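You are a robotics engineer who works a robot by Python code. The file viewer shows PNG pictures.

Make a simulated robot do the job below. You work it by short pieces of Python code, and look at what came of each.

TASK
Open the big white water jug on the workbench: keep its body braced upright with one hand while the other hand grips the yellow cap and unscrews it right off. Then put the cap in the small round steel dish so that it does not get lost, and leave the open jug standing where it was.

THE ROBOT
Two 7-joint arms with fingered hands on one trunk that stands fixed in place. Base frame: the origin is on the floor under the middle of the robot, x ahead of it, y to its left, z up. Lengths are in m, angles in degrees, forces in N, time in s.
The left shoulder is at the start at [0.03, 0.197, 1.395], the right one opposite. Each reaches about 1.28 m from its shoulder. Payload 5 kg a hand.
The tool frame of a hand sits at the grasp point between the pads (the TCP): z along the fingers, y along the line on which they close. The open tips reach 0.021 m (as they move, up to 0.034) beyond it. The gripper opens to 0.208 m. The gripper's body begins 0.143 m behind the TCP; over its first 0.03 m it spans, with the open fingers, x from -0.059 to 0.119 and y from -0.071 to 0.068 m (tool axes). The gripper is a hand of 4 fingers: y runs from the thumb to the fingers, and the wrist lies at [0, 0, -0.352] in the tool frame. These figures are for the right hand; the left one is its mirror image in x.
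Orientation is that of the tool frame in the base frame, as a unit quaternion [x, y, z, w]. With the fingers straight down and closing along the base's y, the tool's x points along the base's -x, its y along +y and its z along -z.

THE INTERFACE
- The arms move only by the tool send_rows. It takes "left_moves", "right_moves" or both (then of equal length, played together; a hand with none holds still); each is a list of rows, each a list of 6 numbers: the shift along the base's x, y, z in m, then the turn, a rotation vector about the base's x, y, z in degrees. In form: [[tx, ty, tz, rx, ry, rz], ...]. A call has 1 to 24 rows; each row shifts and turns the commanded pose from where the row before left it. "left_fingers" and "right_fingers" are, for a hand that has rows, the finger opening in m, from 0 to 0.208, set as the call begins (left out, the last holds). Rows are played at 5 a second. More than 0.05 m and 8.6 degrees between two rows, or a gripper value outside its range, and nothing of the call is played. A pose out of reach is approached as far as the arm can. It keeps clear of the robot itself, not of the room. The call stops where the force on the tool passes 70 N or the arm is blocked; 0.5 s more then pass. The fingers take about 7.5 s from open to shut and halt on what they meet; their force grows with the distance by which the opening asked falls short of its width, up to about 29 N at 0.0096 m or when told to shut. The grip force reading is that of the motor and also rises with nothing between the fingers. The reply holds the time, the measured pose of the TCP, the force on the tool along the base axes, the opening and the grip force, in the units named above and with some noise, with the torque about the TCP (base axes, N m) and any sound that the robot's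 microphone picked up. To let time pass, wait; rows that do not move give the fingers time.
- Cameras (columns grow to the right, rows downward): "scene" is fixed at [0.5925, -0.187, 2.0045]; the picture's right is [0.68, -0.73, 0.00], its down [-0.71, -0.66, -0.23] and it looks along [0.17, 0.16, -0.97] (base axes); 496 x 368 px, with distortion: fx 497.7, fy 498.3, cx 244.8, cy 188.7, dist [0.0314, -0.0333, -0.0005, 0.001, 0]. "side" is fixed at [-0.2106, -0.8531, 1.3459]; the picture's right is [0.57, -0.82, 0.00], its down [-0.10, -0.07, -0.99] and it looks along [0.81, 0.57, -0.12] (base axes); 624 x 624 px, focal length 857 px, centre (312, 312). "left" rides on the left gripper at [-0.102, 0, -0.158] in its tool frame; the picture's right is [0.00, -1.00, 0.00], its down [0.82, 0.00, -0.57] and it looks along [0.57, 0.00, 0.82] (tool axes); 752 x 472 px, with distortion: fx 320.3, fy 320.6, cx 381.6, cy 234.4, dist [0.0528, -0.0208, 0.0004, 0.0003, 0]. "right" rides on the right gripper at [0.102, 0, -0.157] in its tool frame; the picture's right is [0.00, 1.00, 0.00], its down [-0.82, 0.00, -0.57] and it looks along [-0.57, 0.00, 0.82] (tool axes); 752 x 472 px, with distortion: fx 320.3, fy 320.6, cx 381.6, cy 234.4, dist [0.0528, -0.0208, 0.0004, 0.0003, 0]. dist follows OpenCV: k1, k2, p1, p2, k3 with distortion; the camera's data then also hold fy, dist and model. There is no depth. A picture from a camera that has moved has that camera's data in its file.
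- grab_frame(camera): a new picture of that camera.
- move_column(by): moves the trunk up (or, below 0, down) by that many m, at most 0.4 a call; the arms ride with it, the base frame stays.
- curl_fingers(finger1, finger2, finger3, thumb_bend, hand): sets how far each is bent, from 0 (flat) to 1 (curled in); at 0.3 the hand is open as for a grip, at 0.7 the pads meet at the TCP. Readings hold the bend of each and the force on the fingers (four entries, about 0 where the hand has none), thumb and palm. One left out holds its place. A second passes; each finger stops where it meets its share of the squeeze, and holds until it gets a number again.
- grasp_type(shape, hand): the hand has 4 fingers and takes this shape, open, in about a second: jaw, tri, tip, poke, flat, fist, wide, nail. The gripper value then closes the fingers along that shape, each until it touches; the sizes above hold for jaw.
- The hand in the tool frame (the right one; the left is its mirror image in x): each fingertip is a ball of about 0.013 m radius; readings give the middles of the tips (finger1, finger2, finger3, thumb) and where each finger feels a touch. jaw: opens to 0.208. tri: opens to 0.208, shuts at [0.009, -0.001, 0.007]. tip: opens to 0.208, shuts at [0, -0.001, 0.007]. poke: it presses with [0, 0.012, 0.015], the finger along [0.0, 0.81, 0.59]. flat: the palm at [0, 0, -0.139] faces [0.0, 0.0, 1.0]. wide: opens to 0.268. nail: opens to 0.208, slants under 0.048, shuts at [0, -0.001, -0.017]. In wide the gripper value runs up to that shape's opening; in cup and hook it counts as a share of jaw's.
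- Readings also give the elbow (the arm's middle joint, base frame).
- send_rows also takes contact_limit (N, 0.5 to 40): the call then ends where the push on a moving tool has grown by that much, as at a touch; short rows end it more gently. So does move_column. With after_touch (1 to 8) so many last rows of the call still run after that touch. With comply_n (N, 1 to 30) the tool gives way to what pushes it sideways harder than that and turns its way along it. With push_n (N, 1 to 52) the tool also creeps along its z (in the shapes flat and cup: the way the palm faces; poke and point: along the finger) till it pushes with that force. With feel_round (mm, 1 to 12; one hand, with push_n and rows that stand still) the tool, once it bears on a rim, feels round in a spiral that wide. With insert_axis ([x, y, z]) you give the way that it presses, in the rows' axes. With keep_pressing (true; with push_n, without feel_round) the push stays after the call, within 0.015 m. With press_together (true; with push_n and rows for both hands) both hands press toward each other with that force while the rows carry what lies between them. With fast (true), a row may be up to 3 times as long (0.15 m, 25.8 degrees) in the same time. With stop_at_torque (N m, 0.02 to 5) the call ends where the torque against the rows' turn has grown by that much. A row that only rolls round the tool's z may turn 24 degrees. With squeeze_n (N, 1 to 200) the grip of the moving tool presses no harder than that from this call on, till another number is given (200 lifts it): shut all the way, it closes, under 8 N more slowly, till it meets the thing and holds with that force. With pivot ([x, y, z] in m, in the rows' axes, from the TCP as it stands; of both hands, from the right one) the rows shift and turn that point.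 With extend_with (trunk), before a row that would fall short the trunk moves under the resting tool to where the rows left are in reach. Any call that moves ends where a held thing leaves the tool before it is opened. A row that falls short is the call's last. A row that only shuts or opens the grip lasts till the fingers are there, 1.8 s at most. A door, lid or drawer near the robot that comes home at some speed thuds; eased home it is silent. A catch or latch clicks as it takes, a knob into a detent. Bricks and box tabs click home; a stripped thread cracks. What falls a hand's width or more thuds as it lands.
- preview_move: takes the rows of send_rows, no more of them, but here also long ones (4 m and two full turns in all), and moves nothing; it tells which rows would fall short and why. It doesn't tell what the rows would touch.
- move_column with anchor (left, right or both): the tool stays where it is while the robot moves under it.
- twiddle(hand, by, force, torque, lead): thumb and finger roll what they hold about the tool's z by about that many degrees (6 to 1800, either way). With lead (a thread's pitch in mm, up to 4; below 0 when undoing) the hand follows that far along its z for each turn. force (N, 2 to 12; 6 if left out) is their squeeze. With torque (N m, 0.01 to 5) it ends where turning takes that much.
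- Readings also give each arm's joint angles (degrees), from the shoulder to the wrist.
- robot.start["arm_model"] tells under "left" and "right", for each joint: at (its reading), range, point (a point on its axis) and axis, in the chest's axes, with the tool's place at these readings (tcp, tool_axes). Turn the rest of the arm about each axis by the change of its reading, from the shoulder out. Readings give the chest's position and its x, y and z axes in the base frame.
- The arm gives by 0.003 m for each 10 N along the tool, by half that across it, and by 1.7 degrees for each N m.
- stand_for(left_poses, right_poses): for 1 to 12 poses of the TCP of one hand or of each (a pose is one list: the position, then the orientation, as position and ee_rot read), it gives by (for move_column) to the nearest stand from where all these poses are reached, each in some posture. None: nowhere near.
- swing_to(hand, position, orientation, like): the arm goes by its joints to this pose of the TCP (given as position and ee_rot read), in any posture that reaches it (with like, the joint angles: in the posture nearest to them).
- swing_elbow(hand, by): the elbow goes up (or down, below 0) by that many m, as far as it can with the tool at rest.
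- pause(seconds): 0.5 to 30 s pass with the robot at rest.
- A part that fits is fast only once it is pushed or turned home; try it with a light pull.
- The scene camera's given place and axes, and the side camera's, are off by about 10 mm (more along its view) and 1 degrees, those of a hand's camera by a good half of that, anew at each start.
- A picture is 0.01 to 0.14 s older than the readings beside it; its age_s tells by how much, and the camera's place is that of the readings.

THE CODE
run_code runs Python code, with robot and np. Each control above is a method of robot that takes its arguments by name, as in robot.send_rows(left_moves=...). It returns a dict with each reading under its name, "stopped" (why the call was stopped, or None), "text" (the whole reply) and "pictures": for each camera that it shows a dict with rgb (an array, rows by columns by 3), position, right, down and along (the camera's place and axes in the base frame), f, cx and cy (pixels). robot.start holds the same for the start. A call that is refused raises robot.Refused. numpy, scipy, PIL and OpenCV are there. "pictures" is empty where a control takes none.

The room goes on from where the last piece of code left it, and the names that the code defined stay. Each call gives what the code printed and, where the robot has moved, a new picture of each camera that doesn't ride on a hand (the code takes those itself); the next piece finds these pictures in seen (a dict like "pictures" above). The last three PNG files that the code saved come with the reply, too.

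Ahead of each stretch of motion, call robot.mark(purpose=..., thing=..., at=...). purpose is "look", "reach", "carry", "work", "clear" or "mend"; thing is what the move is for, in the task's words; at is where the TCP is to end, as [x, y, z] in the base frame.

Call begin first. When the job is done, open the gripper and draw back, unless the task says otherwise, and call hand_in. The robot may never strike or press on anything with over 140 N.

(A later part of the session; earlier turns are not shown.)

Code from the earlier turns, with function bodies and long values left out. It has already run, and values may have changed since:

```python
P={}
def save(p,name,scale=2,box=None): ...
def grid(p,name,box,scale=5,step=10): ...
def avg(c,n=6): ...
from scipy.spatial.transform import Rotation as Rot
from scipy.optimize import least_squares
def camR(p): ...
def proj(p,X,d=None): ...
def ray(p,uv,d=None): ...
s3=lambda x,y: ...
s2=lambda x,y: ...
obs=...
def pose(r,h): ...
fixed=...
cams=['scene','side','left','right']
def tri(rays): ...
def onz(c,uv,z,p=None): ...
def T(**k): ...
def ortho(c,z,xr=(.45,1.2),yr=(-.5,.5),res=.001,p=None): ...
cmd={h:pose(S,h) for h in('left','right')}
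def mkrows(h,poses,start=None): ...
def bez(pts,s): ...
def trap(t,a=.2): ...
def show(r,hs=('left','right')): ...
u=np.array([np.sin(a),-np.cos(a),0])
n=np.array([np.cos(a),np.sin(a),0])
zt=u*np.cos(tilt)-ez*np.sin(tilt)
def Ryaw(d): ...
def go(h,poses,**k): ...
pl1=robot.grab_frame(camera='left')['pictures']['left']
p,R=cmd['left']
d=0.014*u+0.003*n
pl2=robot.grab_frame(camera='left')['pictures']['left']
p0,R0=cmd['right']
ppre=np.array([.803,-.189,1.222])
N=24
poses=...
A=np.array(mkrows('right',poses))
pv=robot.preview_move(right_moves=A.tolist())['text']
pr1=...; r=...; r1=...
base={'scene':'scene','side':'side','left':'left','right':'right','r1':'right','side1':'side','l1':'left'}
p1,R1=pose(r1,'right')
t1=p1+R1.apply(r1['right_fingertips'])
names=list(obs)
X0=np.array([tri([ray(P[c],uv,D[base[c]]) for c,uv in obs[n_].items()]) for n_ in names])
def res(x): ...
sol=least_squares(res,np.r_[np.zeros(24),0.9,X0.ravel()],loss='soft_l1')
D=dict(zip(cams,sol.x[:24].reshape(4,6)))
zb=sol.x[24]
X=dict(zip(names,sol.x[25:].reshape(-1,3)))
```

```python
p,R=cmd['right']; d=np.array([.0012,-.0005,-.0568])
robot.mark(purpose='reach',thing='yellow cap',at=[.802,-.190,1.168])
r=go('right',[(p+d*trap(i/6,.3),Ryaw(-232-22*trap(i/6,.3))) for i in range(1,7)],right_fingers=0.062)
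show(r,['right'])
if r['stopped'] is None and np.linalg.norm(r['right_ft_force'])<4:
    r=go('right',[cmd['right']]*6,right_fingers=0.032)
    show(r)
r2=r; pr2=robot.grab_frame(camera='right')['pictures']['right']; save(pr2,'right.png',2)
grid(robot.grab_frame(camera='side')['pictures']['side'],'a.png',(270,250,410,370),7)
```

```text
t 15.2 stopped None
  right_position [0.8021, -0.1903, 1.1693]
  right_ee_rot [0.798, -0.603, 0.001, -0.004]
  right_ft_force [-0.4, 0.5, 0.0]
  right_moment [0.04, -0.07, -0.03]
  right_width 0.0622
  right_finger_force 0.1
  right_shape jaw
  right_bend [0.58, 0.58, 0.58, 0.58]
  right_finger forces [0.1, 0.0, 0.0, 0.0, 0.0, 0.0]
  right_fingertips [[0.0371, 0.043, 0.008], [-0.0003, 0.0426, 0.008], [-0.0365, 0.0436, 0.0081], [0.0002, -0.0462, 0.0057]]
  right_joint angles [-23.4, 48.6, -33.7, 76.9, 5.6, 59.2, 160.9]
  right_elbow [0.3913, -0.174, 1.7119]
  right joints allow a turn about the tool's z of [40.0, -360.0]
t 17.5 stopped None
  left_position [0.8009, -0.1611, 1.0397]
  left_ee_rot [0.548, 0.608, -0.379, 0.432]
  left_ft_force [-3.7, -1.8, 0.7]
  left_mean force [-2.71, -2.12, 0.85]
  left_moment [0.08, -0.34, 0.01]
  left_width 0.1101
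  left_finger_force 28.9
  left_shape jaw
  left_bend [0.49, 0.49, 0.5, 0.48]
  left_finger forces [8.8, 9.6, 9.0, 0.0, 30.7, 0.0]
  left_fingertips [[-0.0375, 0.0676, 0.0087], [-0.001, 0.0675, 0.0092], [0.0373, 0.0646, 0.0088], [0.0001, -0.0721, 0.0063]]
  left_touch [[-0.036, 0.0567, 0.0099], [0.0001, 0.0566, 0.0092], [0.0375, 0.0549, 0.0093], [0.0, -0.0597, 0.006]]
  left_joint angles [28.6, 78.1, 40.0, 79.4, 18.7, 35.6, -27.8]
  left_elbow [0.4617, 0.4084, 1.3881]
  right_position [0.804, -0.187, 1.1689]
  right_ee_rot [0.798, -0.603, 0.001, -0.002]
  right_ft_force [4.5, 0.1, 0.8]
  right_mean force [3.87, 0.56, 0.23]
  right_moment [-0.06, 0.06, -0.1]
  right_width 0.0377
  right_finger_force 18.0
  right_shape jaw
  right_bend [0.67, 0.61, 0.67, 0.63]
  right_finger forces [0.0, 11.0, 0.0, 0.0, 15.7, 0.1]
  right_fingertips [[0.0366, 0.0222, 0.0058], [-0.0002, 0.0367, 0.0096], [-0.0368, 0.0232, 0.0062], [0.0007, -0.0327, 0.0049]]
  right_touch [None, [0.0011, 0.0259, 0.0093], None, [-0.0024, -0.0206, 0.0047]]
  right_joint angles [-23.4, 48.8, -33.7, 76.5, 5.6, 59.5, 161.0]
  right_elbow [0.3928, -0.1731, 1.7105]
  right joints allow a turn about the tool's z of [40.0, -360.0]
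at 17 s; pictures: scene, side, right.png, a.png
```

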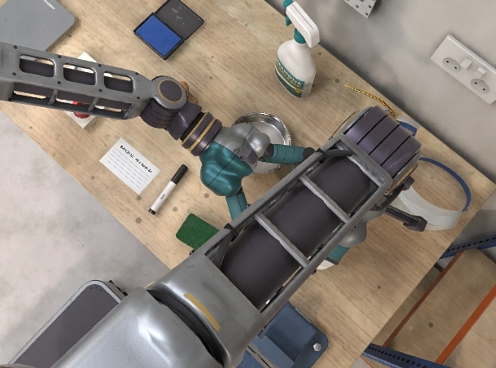

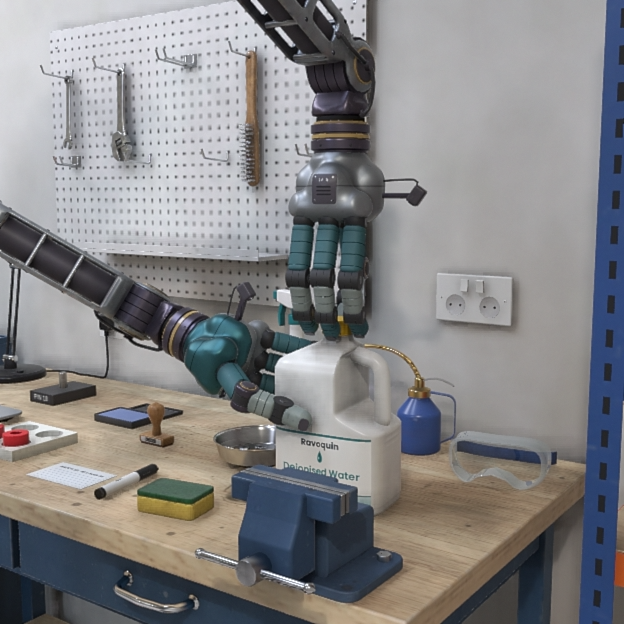

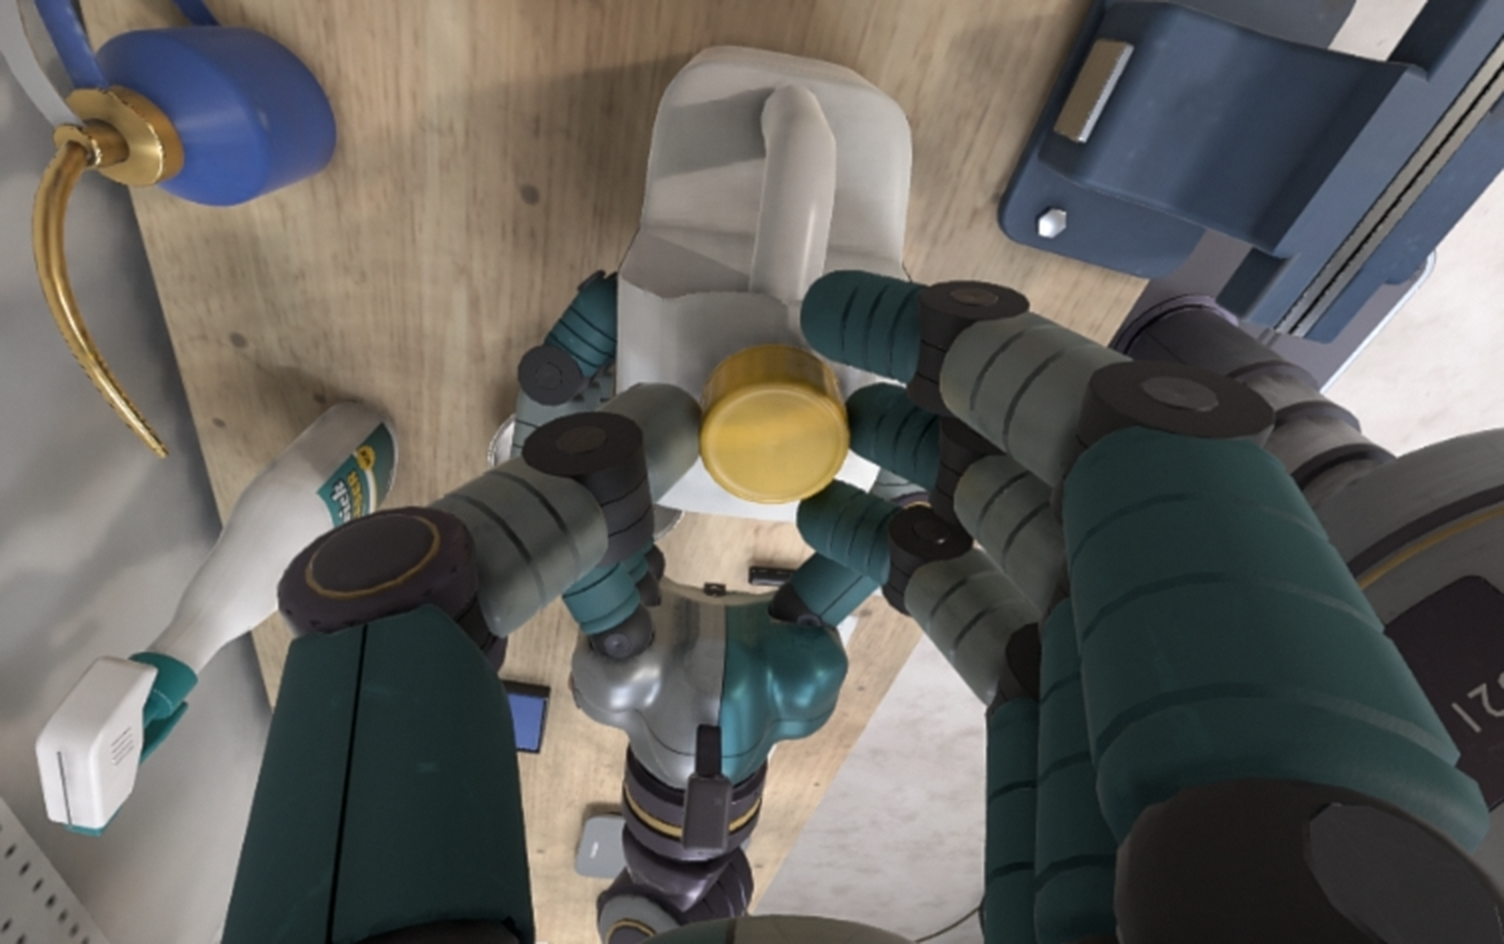

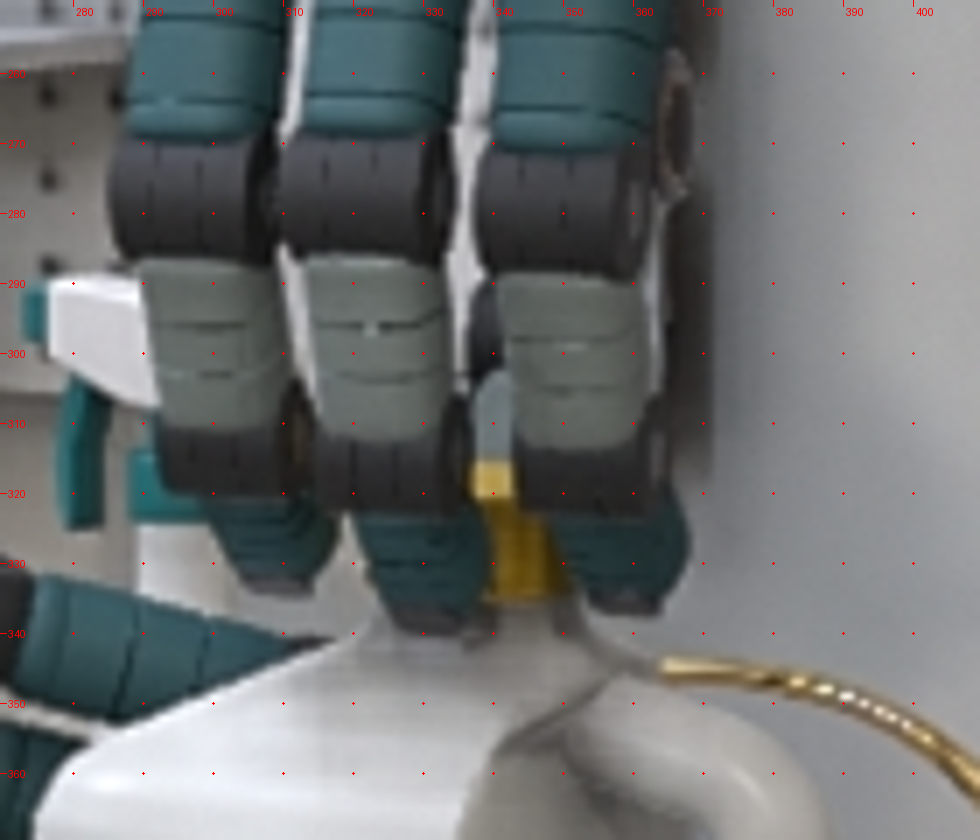

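```python
robot.mark(purpose='work',thing='yellow cap',at=[.802,-.190,1.172])
r=go('right',[cmd['right']]*3,right_fingers=0.022)
def brief(r):
    print('t',r['time'],'stopped',r['stopped'])
    for h in('left','right'):
        for k in('position','ee_rot','ft_force','mean force','moment','width','finger_force','finger forces','fingertips','touch','joint angles'):
            if h+'_'+k in r and not(h=='left' and k in('fingertips','touch','joint angles','width','finger_force')): print(' ',h,k,r[h+'_'+k])
    for k,v in r.items():
        if not(k.startswith(('left','right_','chest','trunk')) or k in('text','pictures','time','stopped')): print(' ',k,v)
brief(r)
def look():
    global prn,psn
    prn=robot.grab_frame(camera='right')['pictures']['right']; save(prn,'right.png',3,(220,0,560,320))
    psn=robot.grab_frame(camera='side')['pictures']['side']; grid(psn,'a.png',(270,250,410,370),7)
look()
```

```text
t 18.2 stopped None
  left position [0.8005, -0.1611, 1.0398]
  left ee_rot [0.549, 0.607, -0.379, 0.433]
  left ft_force [-3.9, -2.4, 1.2]
  left mean force [-3.73, -1.76, 1.53]
  left moment [0.09, -0.43, 0.07]
  left finger forces [8.4, 9.4, 8.8, 0.1, 31.2, 0.0]
  right position [0.8041, -0.1868, 1.1689]
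  right ee_rot [0.798, -0.603, -0.001, -0.001]
  right ft_force [4.9, 0.5, 0.4]
  right mean force [5.07, 0.49, 0.76]
  right moment [-0.04, 0.14, -0.08]
  right width 0.0362
  right finger_force 28.6
  right finger forces [0.0, 17.3, 0.0, 0.2, 22.7, 0.1]
  right fingertips [[0.0371, 0.0186, 0.0054], [-0.0003, 0.0376, 0.0096], [-0.0373, 0.0189, 0.0051], [0.0004, -0.0313, 0.0056]]
  right touch [None, [0.0005, 0.0271, 0.0087], None, [-0.0018, -0.0198, 0.005]]
  right joint angles [-23.4, 48.9, -33.7, 76.4, 5.6, 59.6, 161.0]
  right joints allow a turn about the tool's z of [40.0, -360.0]
at 18 s; pictures: scene, side, right.png, a.png
```

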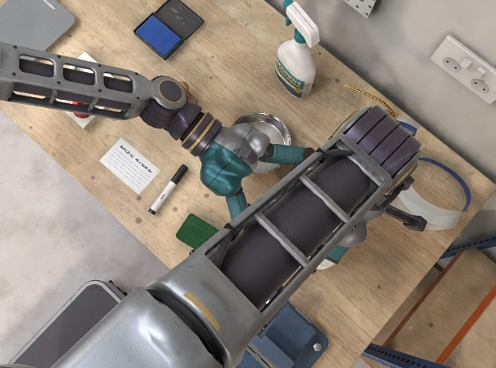

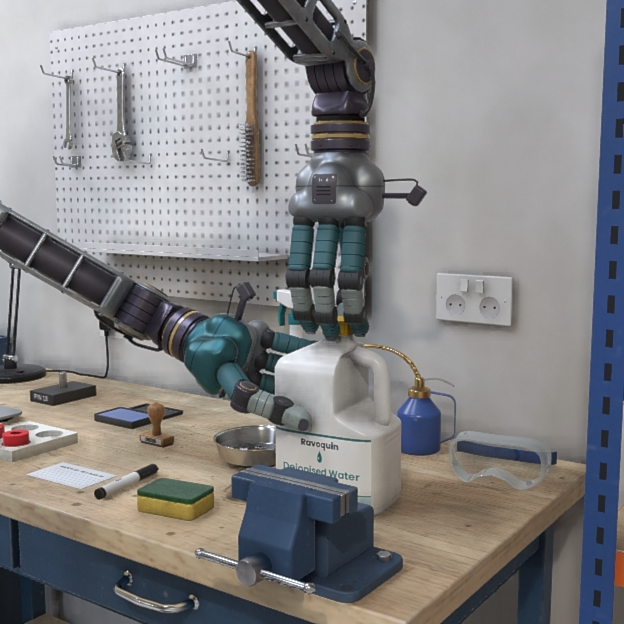

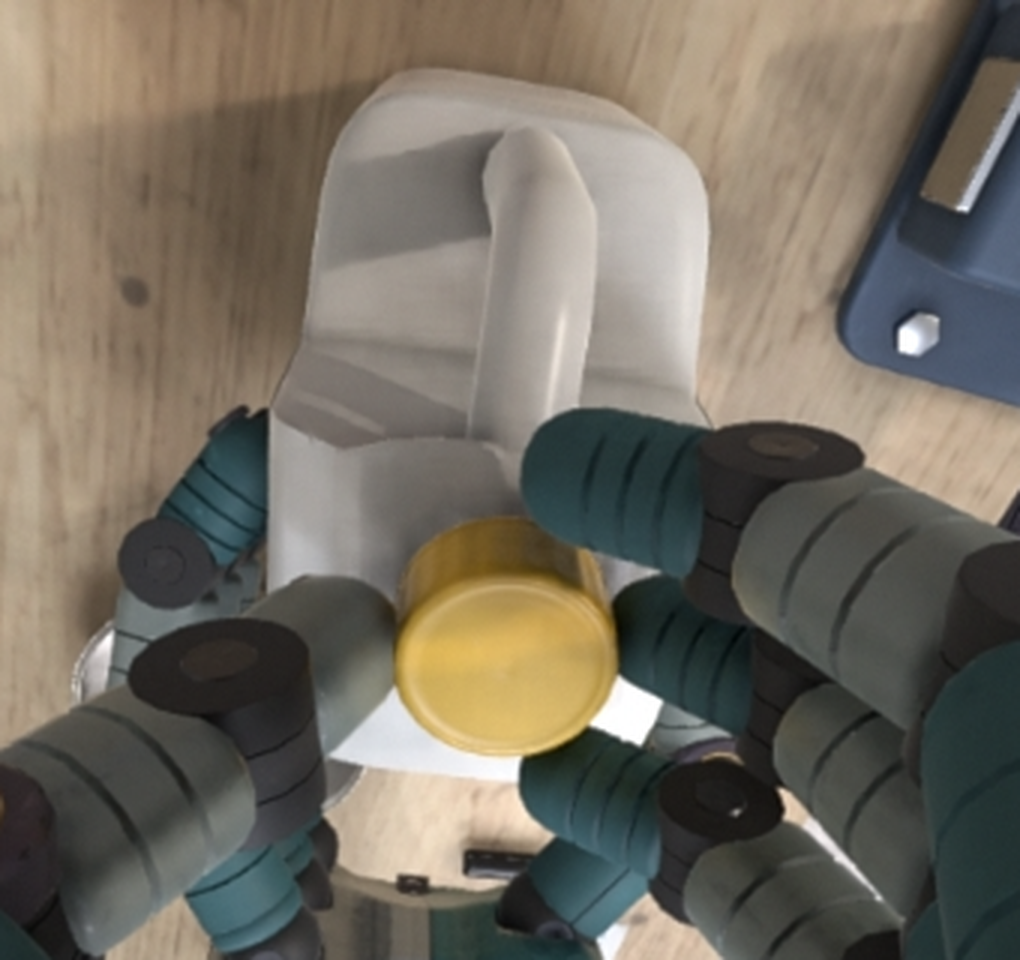

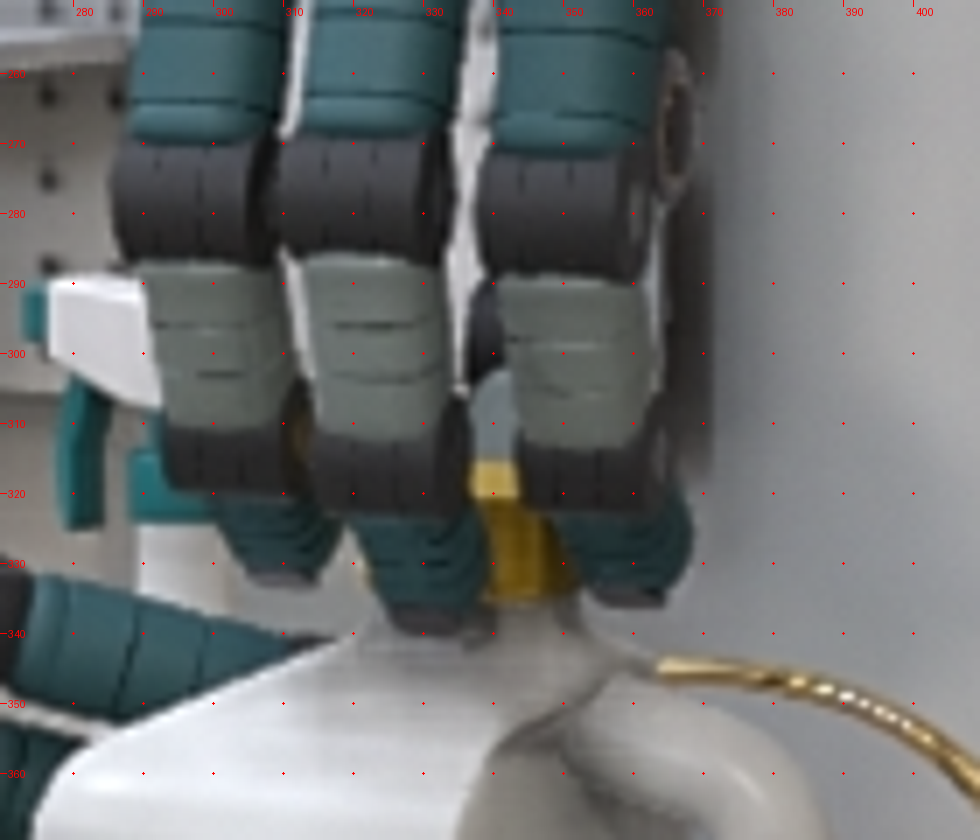

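```python
pp,RR=pose(r,'right'); print('cap in tool',RR.inv().apply(onz('right',(388.5,221.5),1.1715,prn)-pp))
pr_grip=prn
ct=np.array([-.0005,.0045,0]); yaw=-254.
Cc=cmd['right'][0]+cmd['right'][1].apply(ct)
def turn(deg,N,dC,**k):
    global yaw,Cc
    poses=[]
    for i in range(1,N+1):
        Q=Ryaw(yaw+deg*i/N); poses.append((Cc+np.r_[np.array(dC[:2])*min(1,i/3),dC[2]*i/N]-Q.apply(ct),Q))
    r=go('right',poses,**k); yaw+=deg; Cc=Cc+dC
    return r
r=turn(64,8,np.array([.004,.0015,.0005]))
brief(r); look()
```

```text
cap in tool [-0.0012  0.0087 -0.0026]
t 20.2 stopped None
  left position [0.801, -0.1608, 1.0397]
  left ee_rot [0.548, 0.608, -0.38, 0.431]
  left ft_force [-4.0, -1.1, -0.1]
  left moment [0.07, -0.36, -0.02]
  left finger forces [8.9, 9.5, 9.0, 0.0, 30.4, 0.0]
  right position [0.8055, -0.1839, 1.1687]
  right ee_rot [0.996, -0.086, 0.001, 0.003]
  right ft_force [4.2, 1.7, -1.0]
  right moment [-0.19, -0.06, -0.04]
  right width 0.0327
  right finger_force 29.3
  right finger forces [0.0, 18.6, 0.8, 0.0, 21.3, 0.0]
  right fingertips [[0.0371, 0.0168, 0.0039], [0.0, 0.0384, 0.0093], [-0.0363, 0.0182, 0.0048], [0.0001, -0.0299, 0.0053]]
  right touch [None, [-0.0009, 0.0286, 0.0089], [-0.0266, 0.0139, 0.0056], [-0.0025, -0.0175, 0.0051]]
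  right joint angles [-16.0, 46.5, -19.7, 75.8, -7.2, 60.1, 105.5]
  right joints allow a turn about the tool's z of [100.0, -310.0]
at 20 s; pictures: scene, side, right.png, a.png
```

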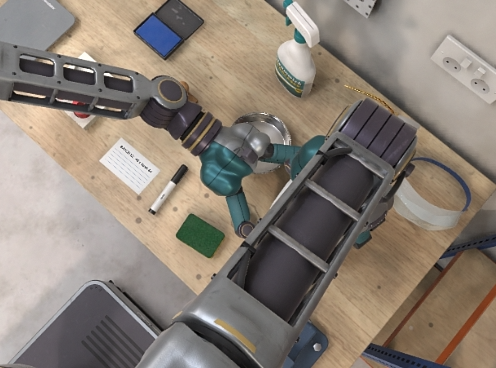

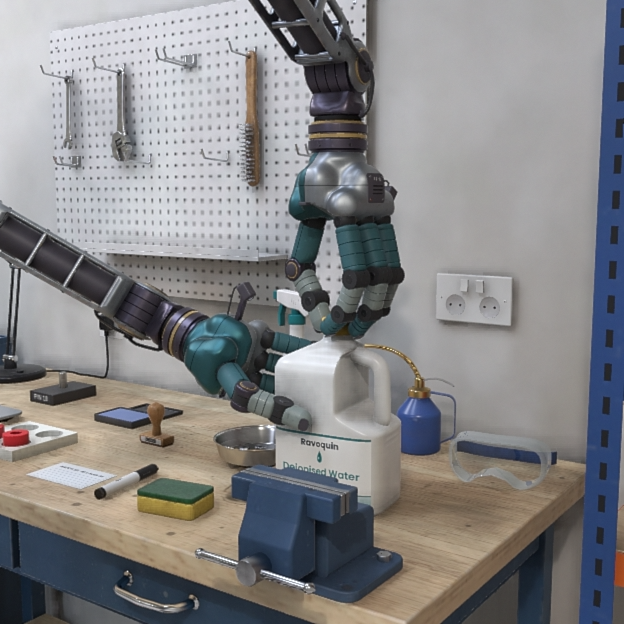

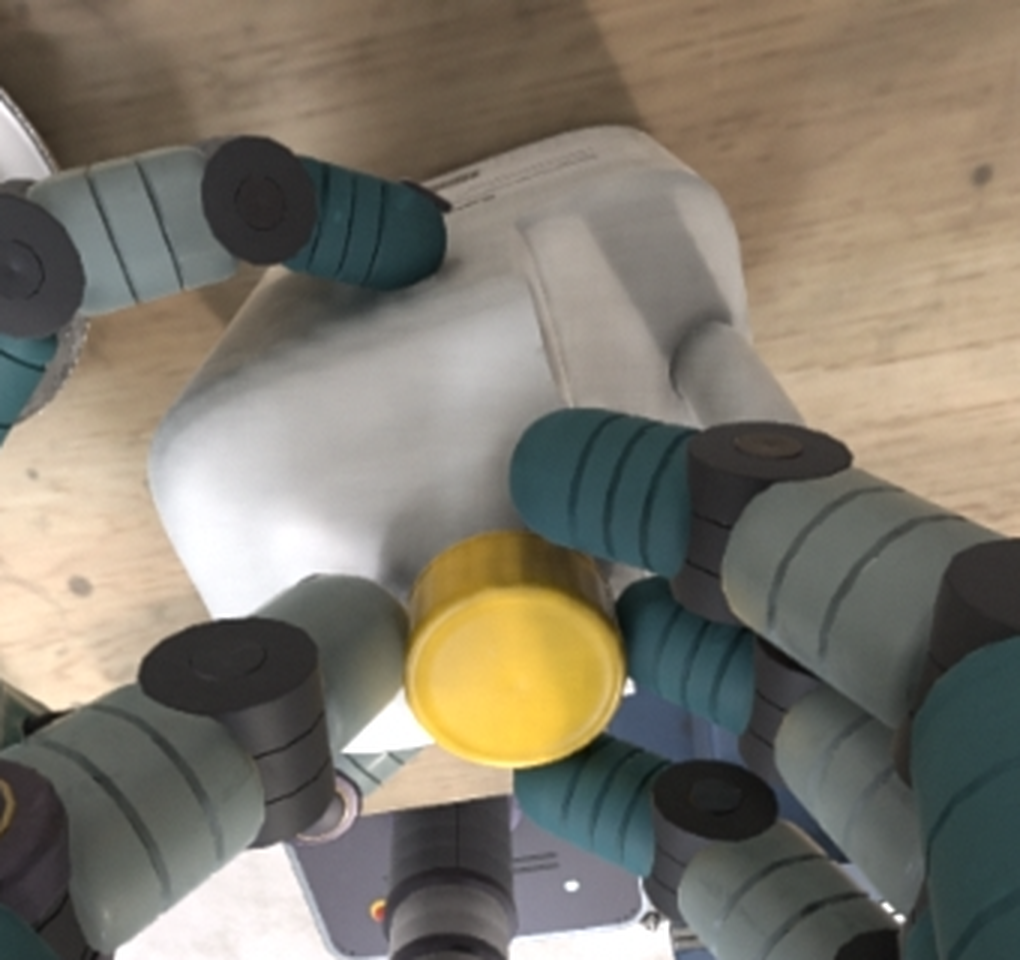

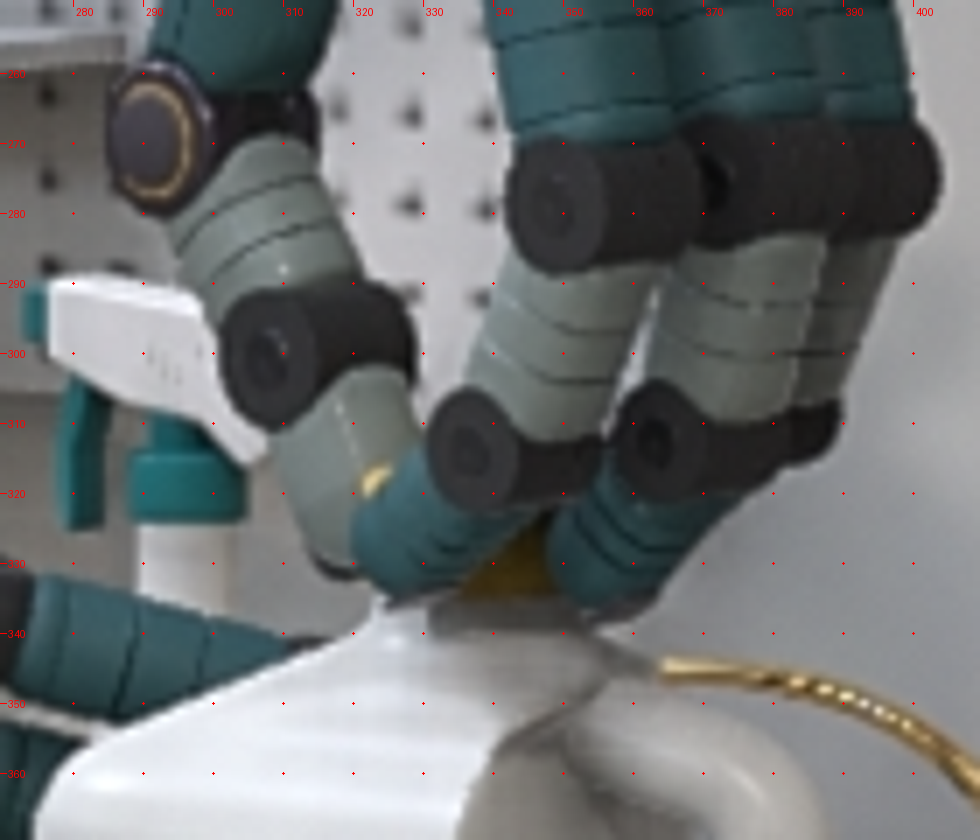

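```python
ct=np.array([-.003,.0055,0]); Cc=cmd['right'][0]+cmd['right'][1].apply(ct)
r=turn(168,20,np.array([.003,.001,.002]))
brief(r); look()
```

```text
t 24.7 stopped None
  left position [0.8016, -0.1626, 1.0392]
  left ee_rot [0.545, 0.611, -0.381, 0.429]
  left ft_force [-1.1, -0.8, 0.2]
  left moment [0.05, 0.01, 0.05]
  left finger forces [9.5, 9.9, 9.2, 0.1, 29.1, 0.1]
  right position [0.7969, -0.1926, 1.1702]
  right ee_rot [0.185, 0.983, 0.0, 0.001]
  right ft_force [-0.6, 1.2, 2.0]
  right moment [0.07, -0.02, -0.02]
  right width 0.0303
  right finger_force 25.5
  right finger forces [0.0, 20.3, 1.5, 0.0, 20.5, 0.0]
  right fingertips [[0.037, 0.0172, 0.0056], [0.0, 0.0384, 0.0093], [-0.0363, 0.0182, 0.0048], [0.0001, -0.0295, 0.0064]]
  right touch [None, [-0.0013, 0.0277, 0.0089], [-0.0259, 0.0133, 0.0052], [-0.0023, -0.0185, 0.0057]]
  right joint angles [6.8, 44.7, 17.3, 77.8, -35.7, 65.5, -45.5]
  right joints allow a turn about the tool's z of [270.0, -140.0]
at 25 s; pictures: scene, side, right.png, a.png
```

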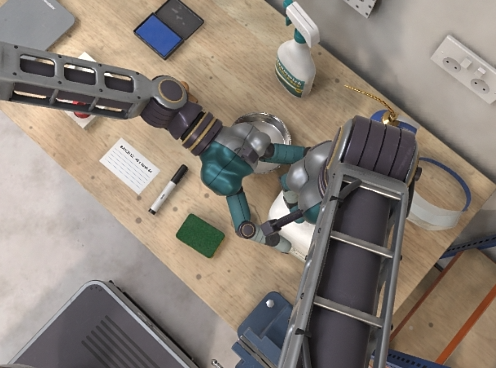

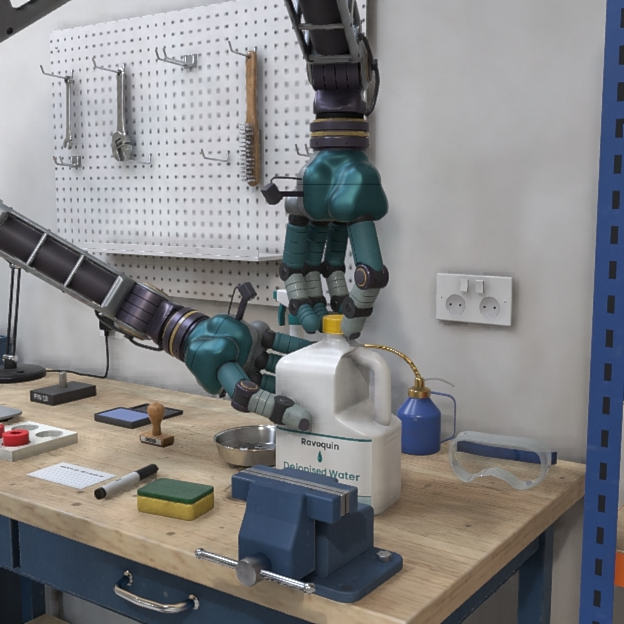

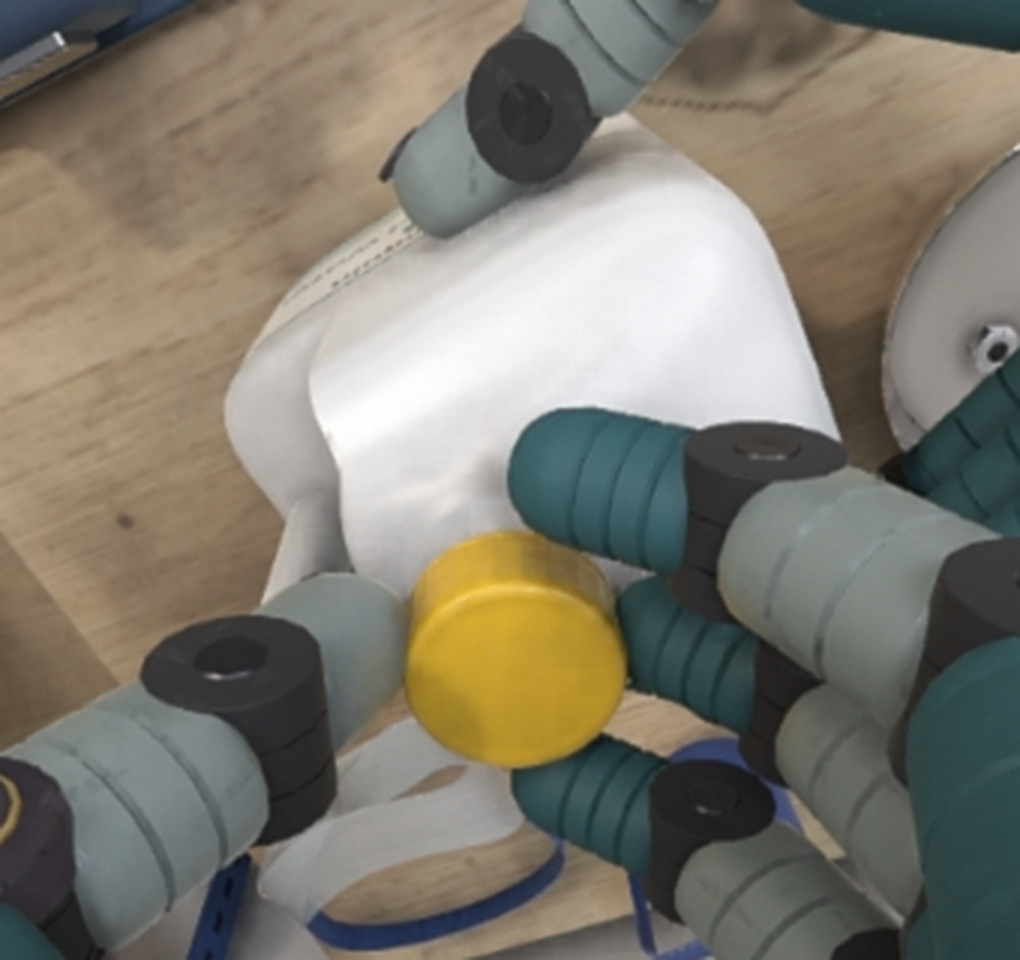

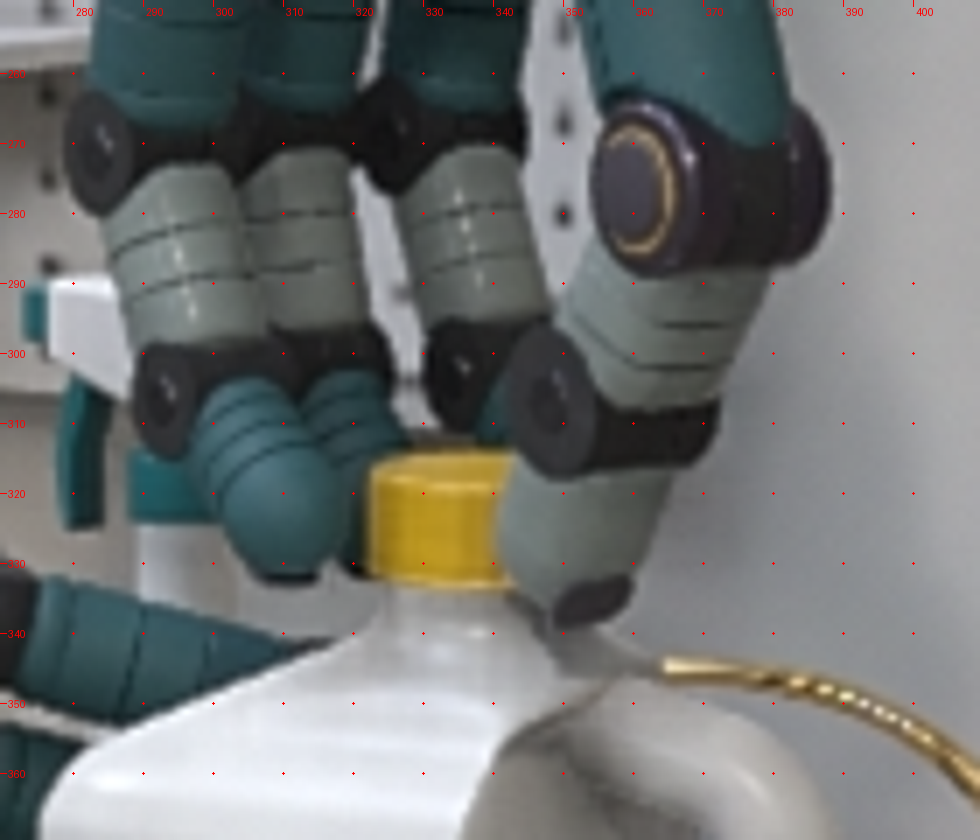

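```python
r=turn(126,15,np.array([0,0.0005,.0045]))
brief(r); look()
```

```text
t 28.1 stopped None
  left position [0.8017, -0.1623, 1.0392]
  left ee_rot [0.546, 0.61, -0.382, 0.429]
  left ft_force [-0.1, 0.7, -0.2]
  left moment [0.02, -0.05, 0.03]
  left finger forces [9.5, 10.0, 9.1, 0.0, 29.2, 0.0]
  right position [0.8093, -0.1908, 1.1757]
  right ee_rot [0.791, -0.612, -0.003, 0.001]
  right ft_force [-0.7, -2.3, -0.1]
  right moment [-0.09, 0.03, 0.02]
  right width 0.0302
  right finger_force 24.0
  right finger forces [0.0, 19.3, 0.7, 0.1, 18.4, 0.0]
  right fingertips [[0.037, 0.0172, 0.0056], [0.0, 0.0384, 0.0093], [-0.0363, 0.0182, 0.0048], [-0.0001, -0.0302, 0.0054]]
  right touch [None, [-0.0012, 0.0287, 0.0091], [-0.026, 0.0141, 0.0048], [-0.0026, -0.0198, 0.0056]]
  right joint angles [17.8, 50.7, 38.9, 74.4, -51.1, 74.9, -164.4]
  right joints allow a turn about the tool's z of [360.0, -10.0]
at 28 s; pictures: scene, side, right.png, a.png
```

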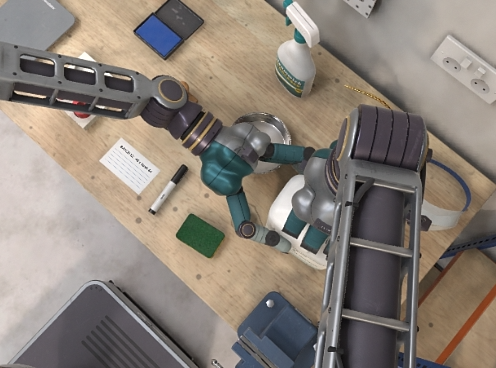

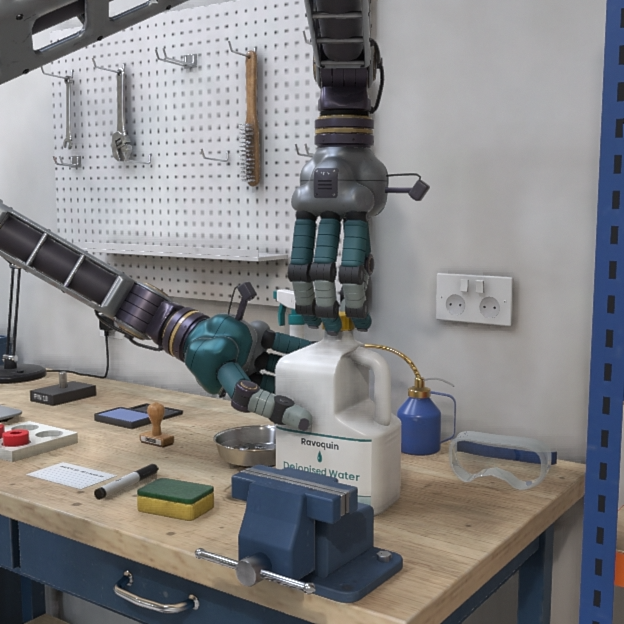

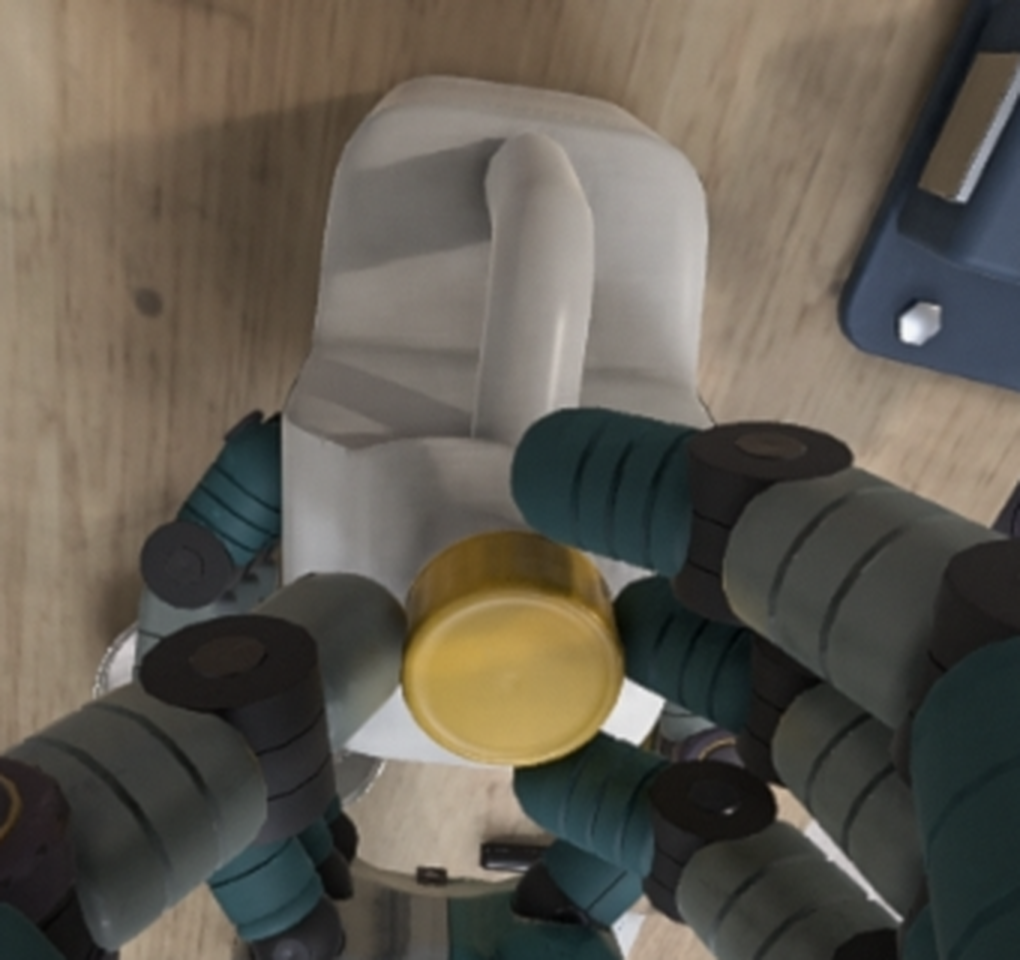

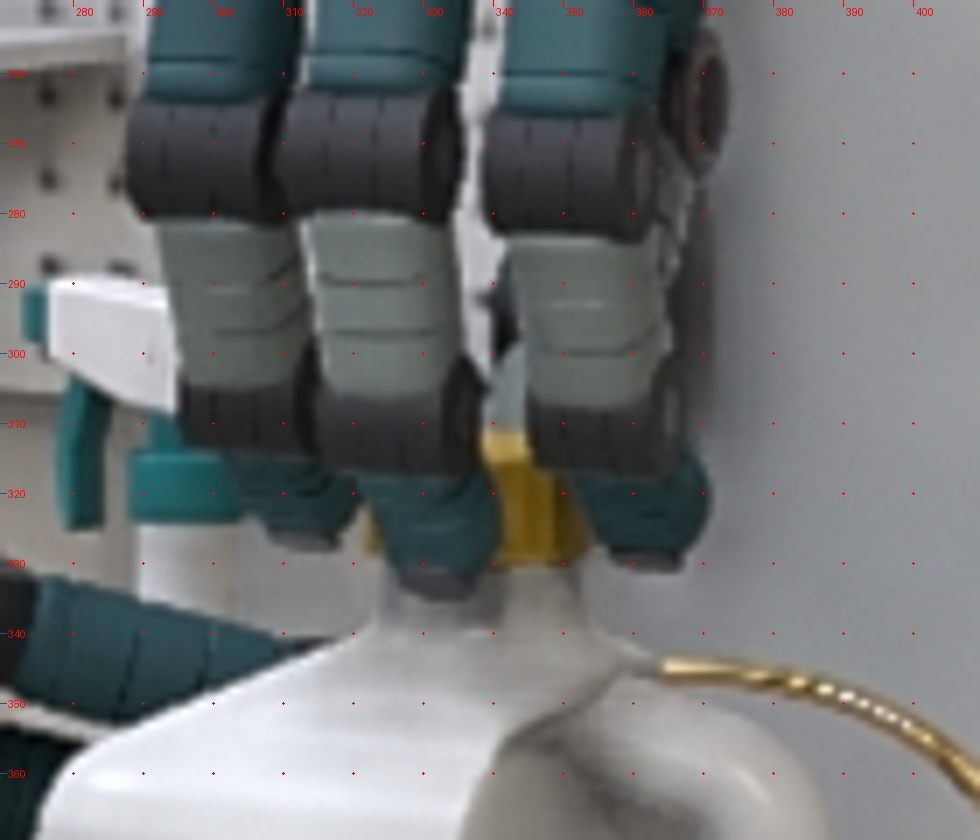

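```python
p,R=cmd['right']
robot.mark(purpose='work',thing='yellow cap',at=[.809,-.191,1.206])
r=go('right',[(p+[0,0,.005*i],R) for i in range(1,7)],contact_limit=6)
brief(r); look()
```

```text
t 29.8 stopped None
  left position [0.8017, -0.1623, 1.0392]
  left ee_rot [0.545, 0.61, -0.381, 0.43]
  left ft_force [-0.2, 1.1, -0.2]
  left moment [0.04, -0.04, 0.04]
  left finger forces [9.6, 10.1, 9.3, 0.0, 29.1, 0.1]
  right position [0.8101, -0.1905, 1.2053]
  right ee_rot [0.789, -0.615, -0.004, 0.001]
  right ft_force [-0.3, 0.1, -0.2]
  right moment [0.03, 0.01, 0.02]
  right width 0.0301
  right finger_force 23.6
  right finger forces [0.0, 17.8, 2.2, 0.1, 18.0, 0.0]
  right fingertips [[0.037, 0.0172, 0.0056], [0.0003, 0.0373, 0.0088], [-0.0363, 0.0182, 0.0048], [-0.0001, -0.0302, 0.0054]]
  right touch [None, [-0.0015, 0.0282, 0.0089], [-0.0269, 0.0142, 0.0028], [-0.0036, -0.0195, 0.0063]]
  right joint angles [17.7, 49.7, 40.6, 73.1, -50.7, 77.5, -164.3]
  right joints allow a turn about the tool's z of [360.0, -10.0]
at 30 s; pictures: scene, side, right.png, a.png
```

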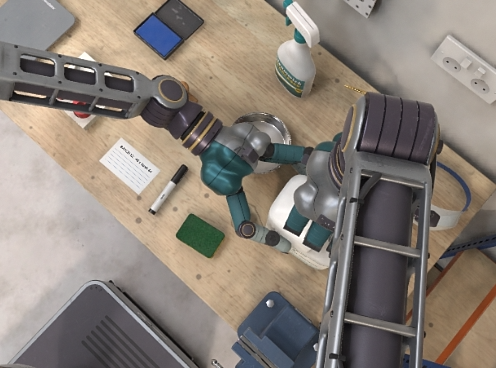

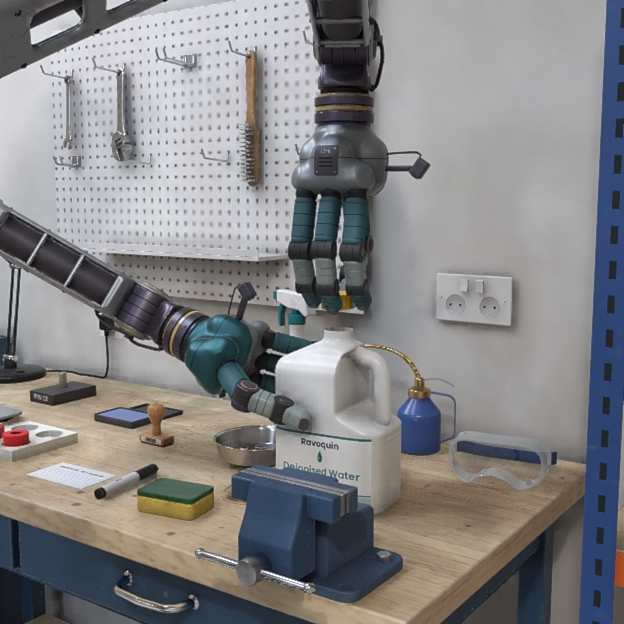

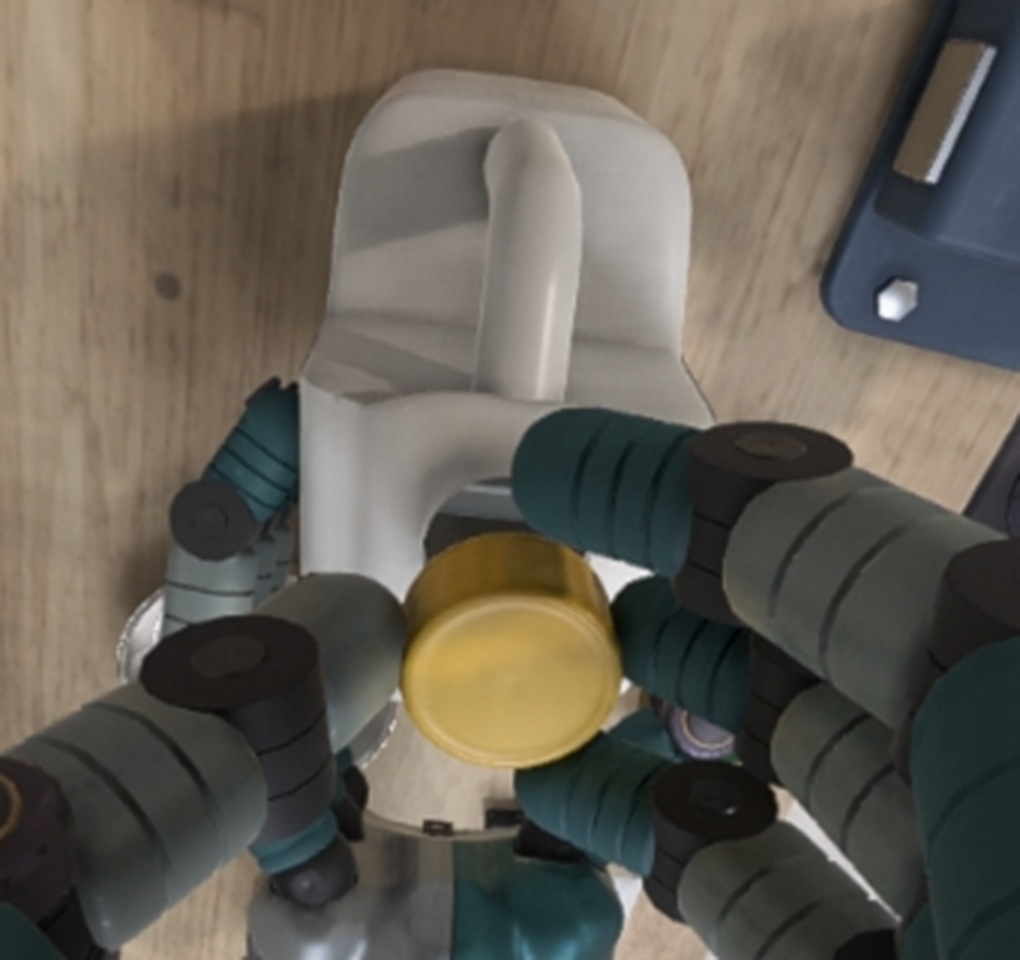

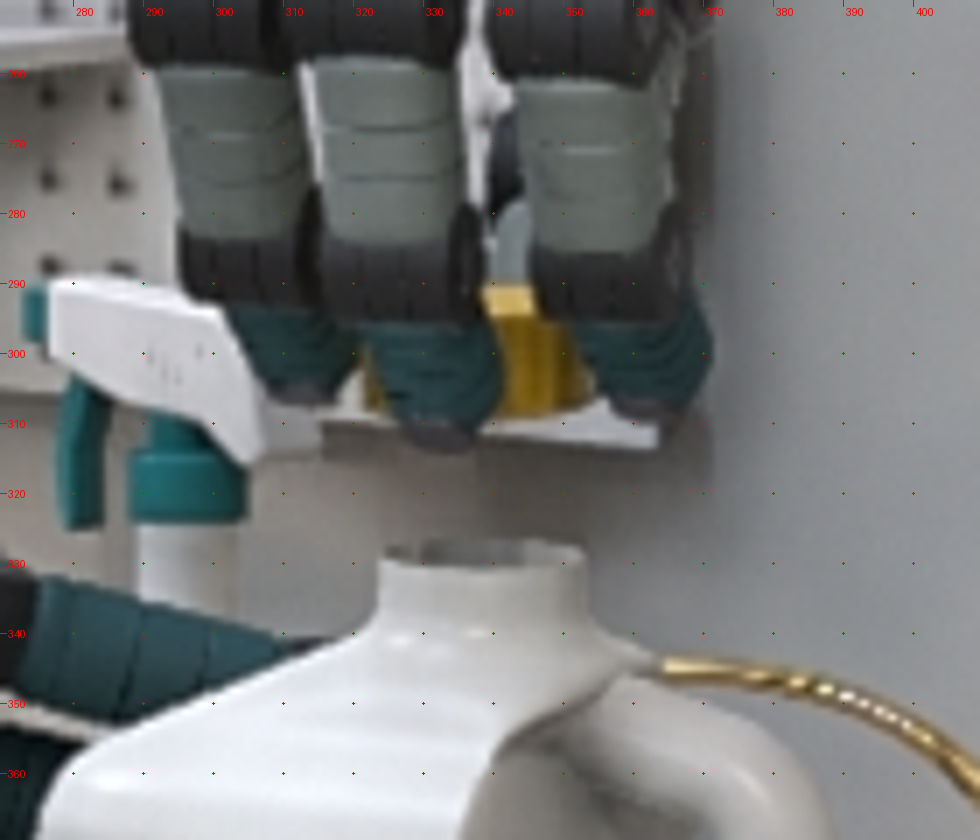

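```python
p,R=cmd['left']; pe=np.array([.64,.23,1.19]); N=16
poses=[(bez([p,p-0.17*zt,pe+[.06,-.10,-.04],pe],trap(i/N)),Rot.from_euler('z',30*trap((i-5)/(N-5)),degrees=True)*R) for i in range(1,N+1)]
pv=robot.preview_move(left_moves=mkrows('left',poses))['text']; print(pv)
if pv.startswith('every row'):
    robot.mark(purpose='clear',thing='big white water jug',at=[float(v) for v in pe])
    r=go('left',[cmd['left']],left_fingers=0.155)
    print(r['left_width'],r['left_finger forces'],r['stopped'])
    if r['left_width']>0.135 and max(r['left_finger forces'])<1:
        r=go('left',poses)
    brief(r); print(r['left_elbow'],r['right_elbow'])
look(); save(prn,'right.png',2)
```

```text
every row is in reach
left fingertips at the last pose, as now bent (base frame): [[0.704, 0.254, 1.223], [0.696, 0.264, 1.188], [0.688, 0.273, 1.153], [0.583, 0.184, 1.189]]
0.1522 [0.0, 0.0, 0.0, 0.1, 0.0, 0.0] None
t 36.4 stopped None
  left position [0.6372, 0.23, 1.1909]
  left ee_rot [0.369, 0.73, -0.259, 0.514]
  left ft_force [0.3, -0.3, 0.1]
  left moment [-0.01, 0.0, -0.01]
  left finger forces [0.1, 0.0, 0.0, 0.0, 0.0, 0.1]
  right position [0.8092, -0.188, 1.2058]
  right ee_rot [0.789, -0.615, 0.001, -0.002]
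  right ft_force [-1.0, 0.0, -0.1]
  right moment [0.02, -0.04, 0.0]
  right width 0.03
  right finger_force 24.1
  right finger forces [0.0, 17.8, 2.1, 0.0, 17.6, 0.0]
  right fingertips [[0.037, 0.0176, 0.0047], [0.0003, 0.0373, 0.0088], [-0.0363, 0.0182, 0.0048], [-0.0001, -0.0302, 0.0054]]
  right touch [None, [-0.0016, 0.028, 0.009], [-0.0273, 0.0136, 0.0031], [-0.0024, -0.0191, 0.006]]
  right joint angles [17.8, 49.7, 40.5, 73.4, -50.9, 77.0, -164.2]
[0.0949, 0.6466, 1.5569] [0.4098, -0.3796, 1.63]
at 36 s; pictures: scene, side, a.png, right.png
```

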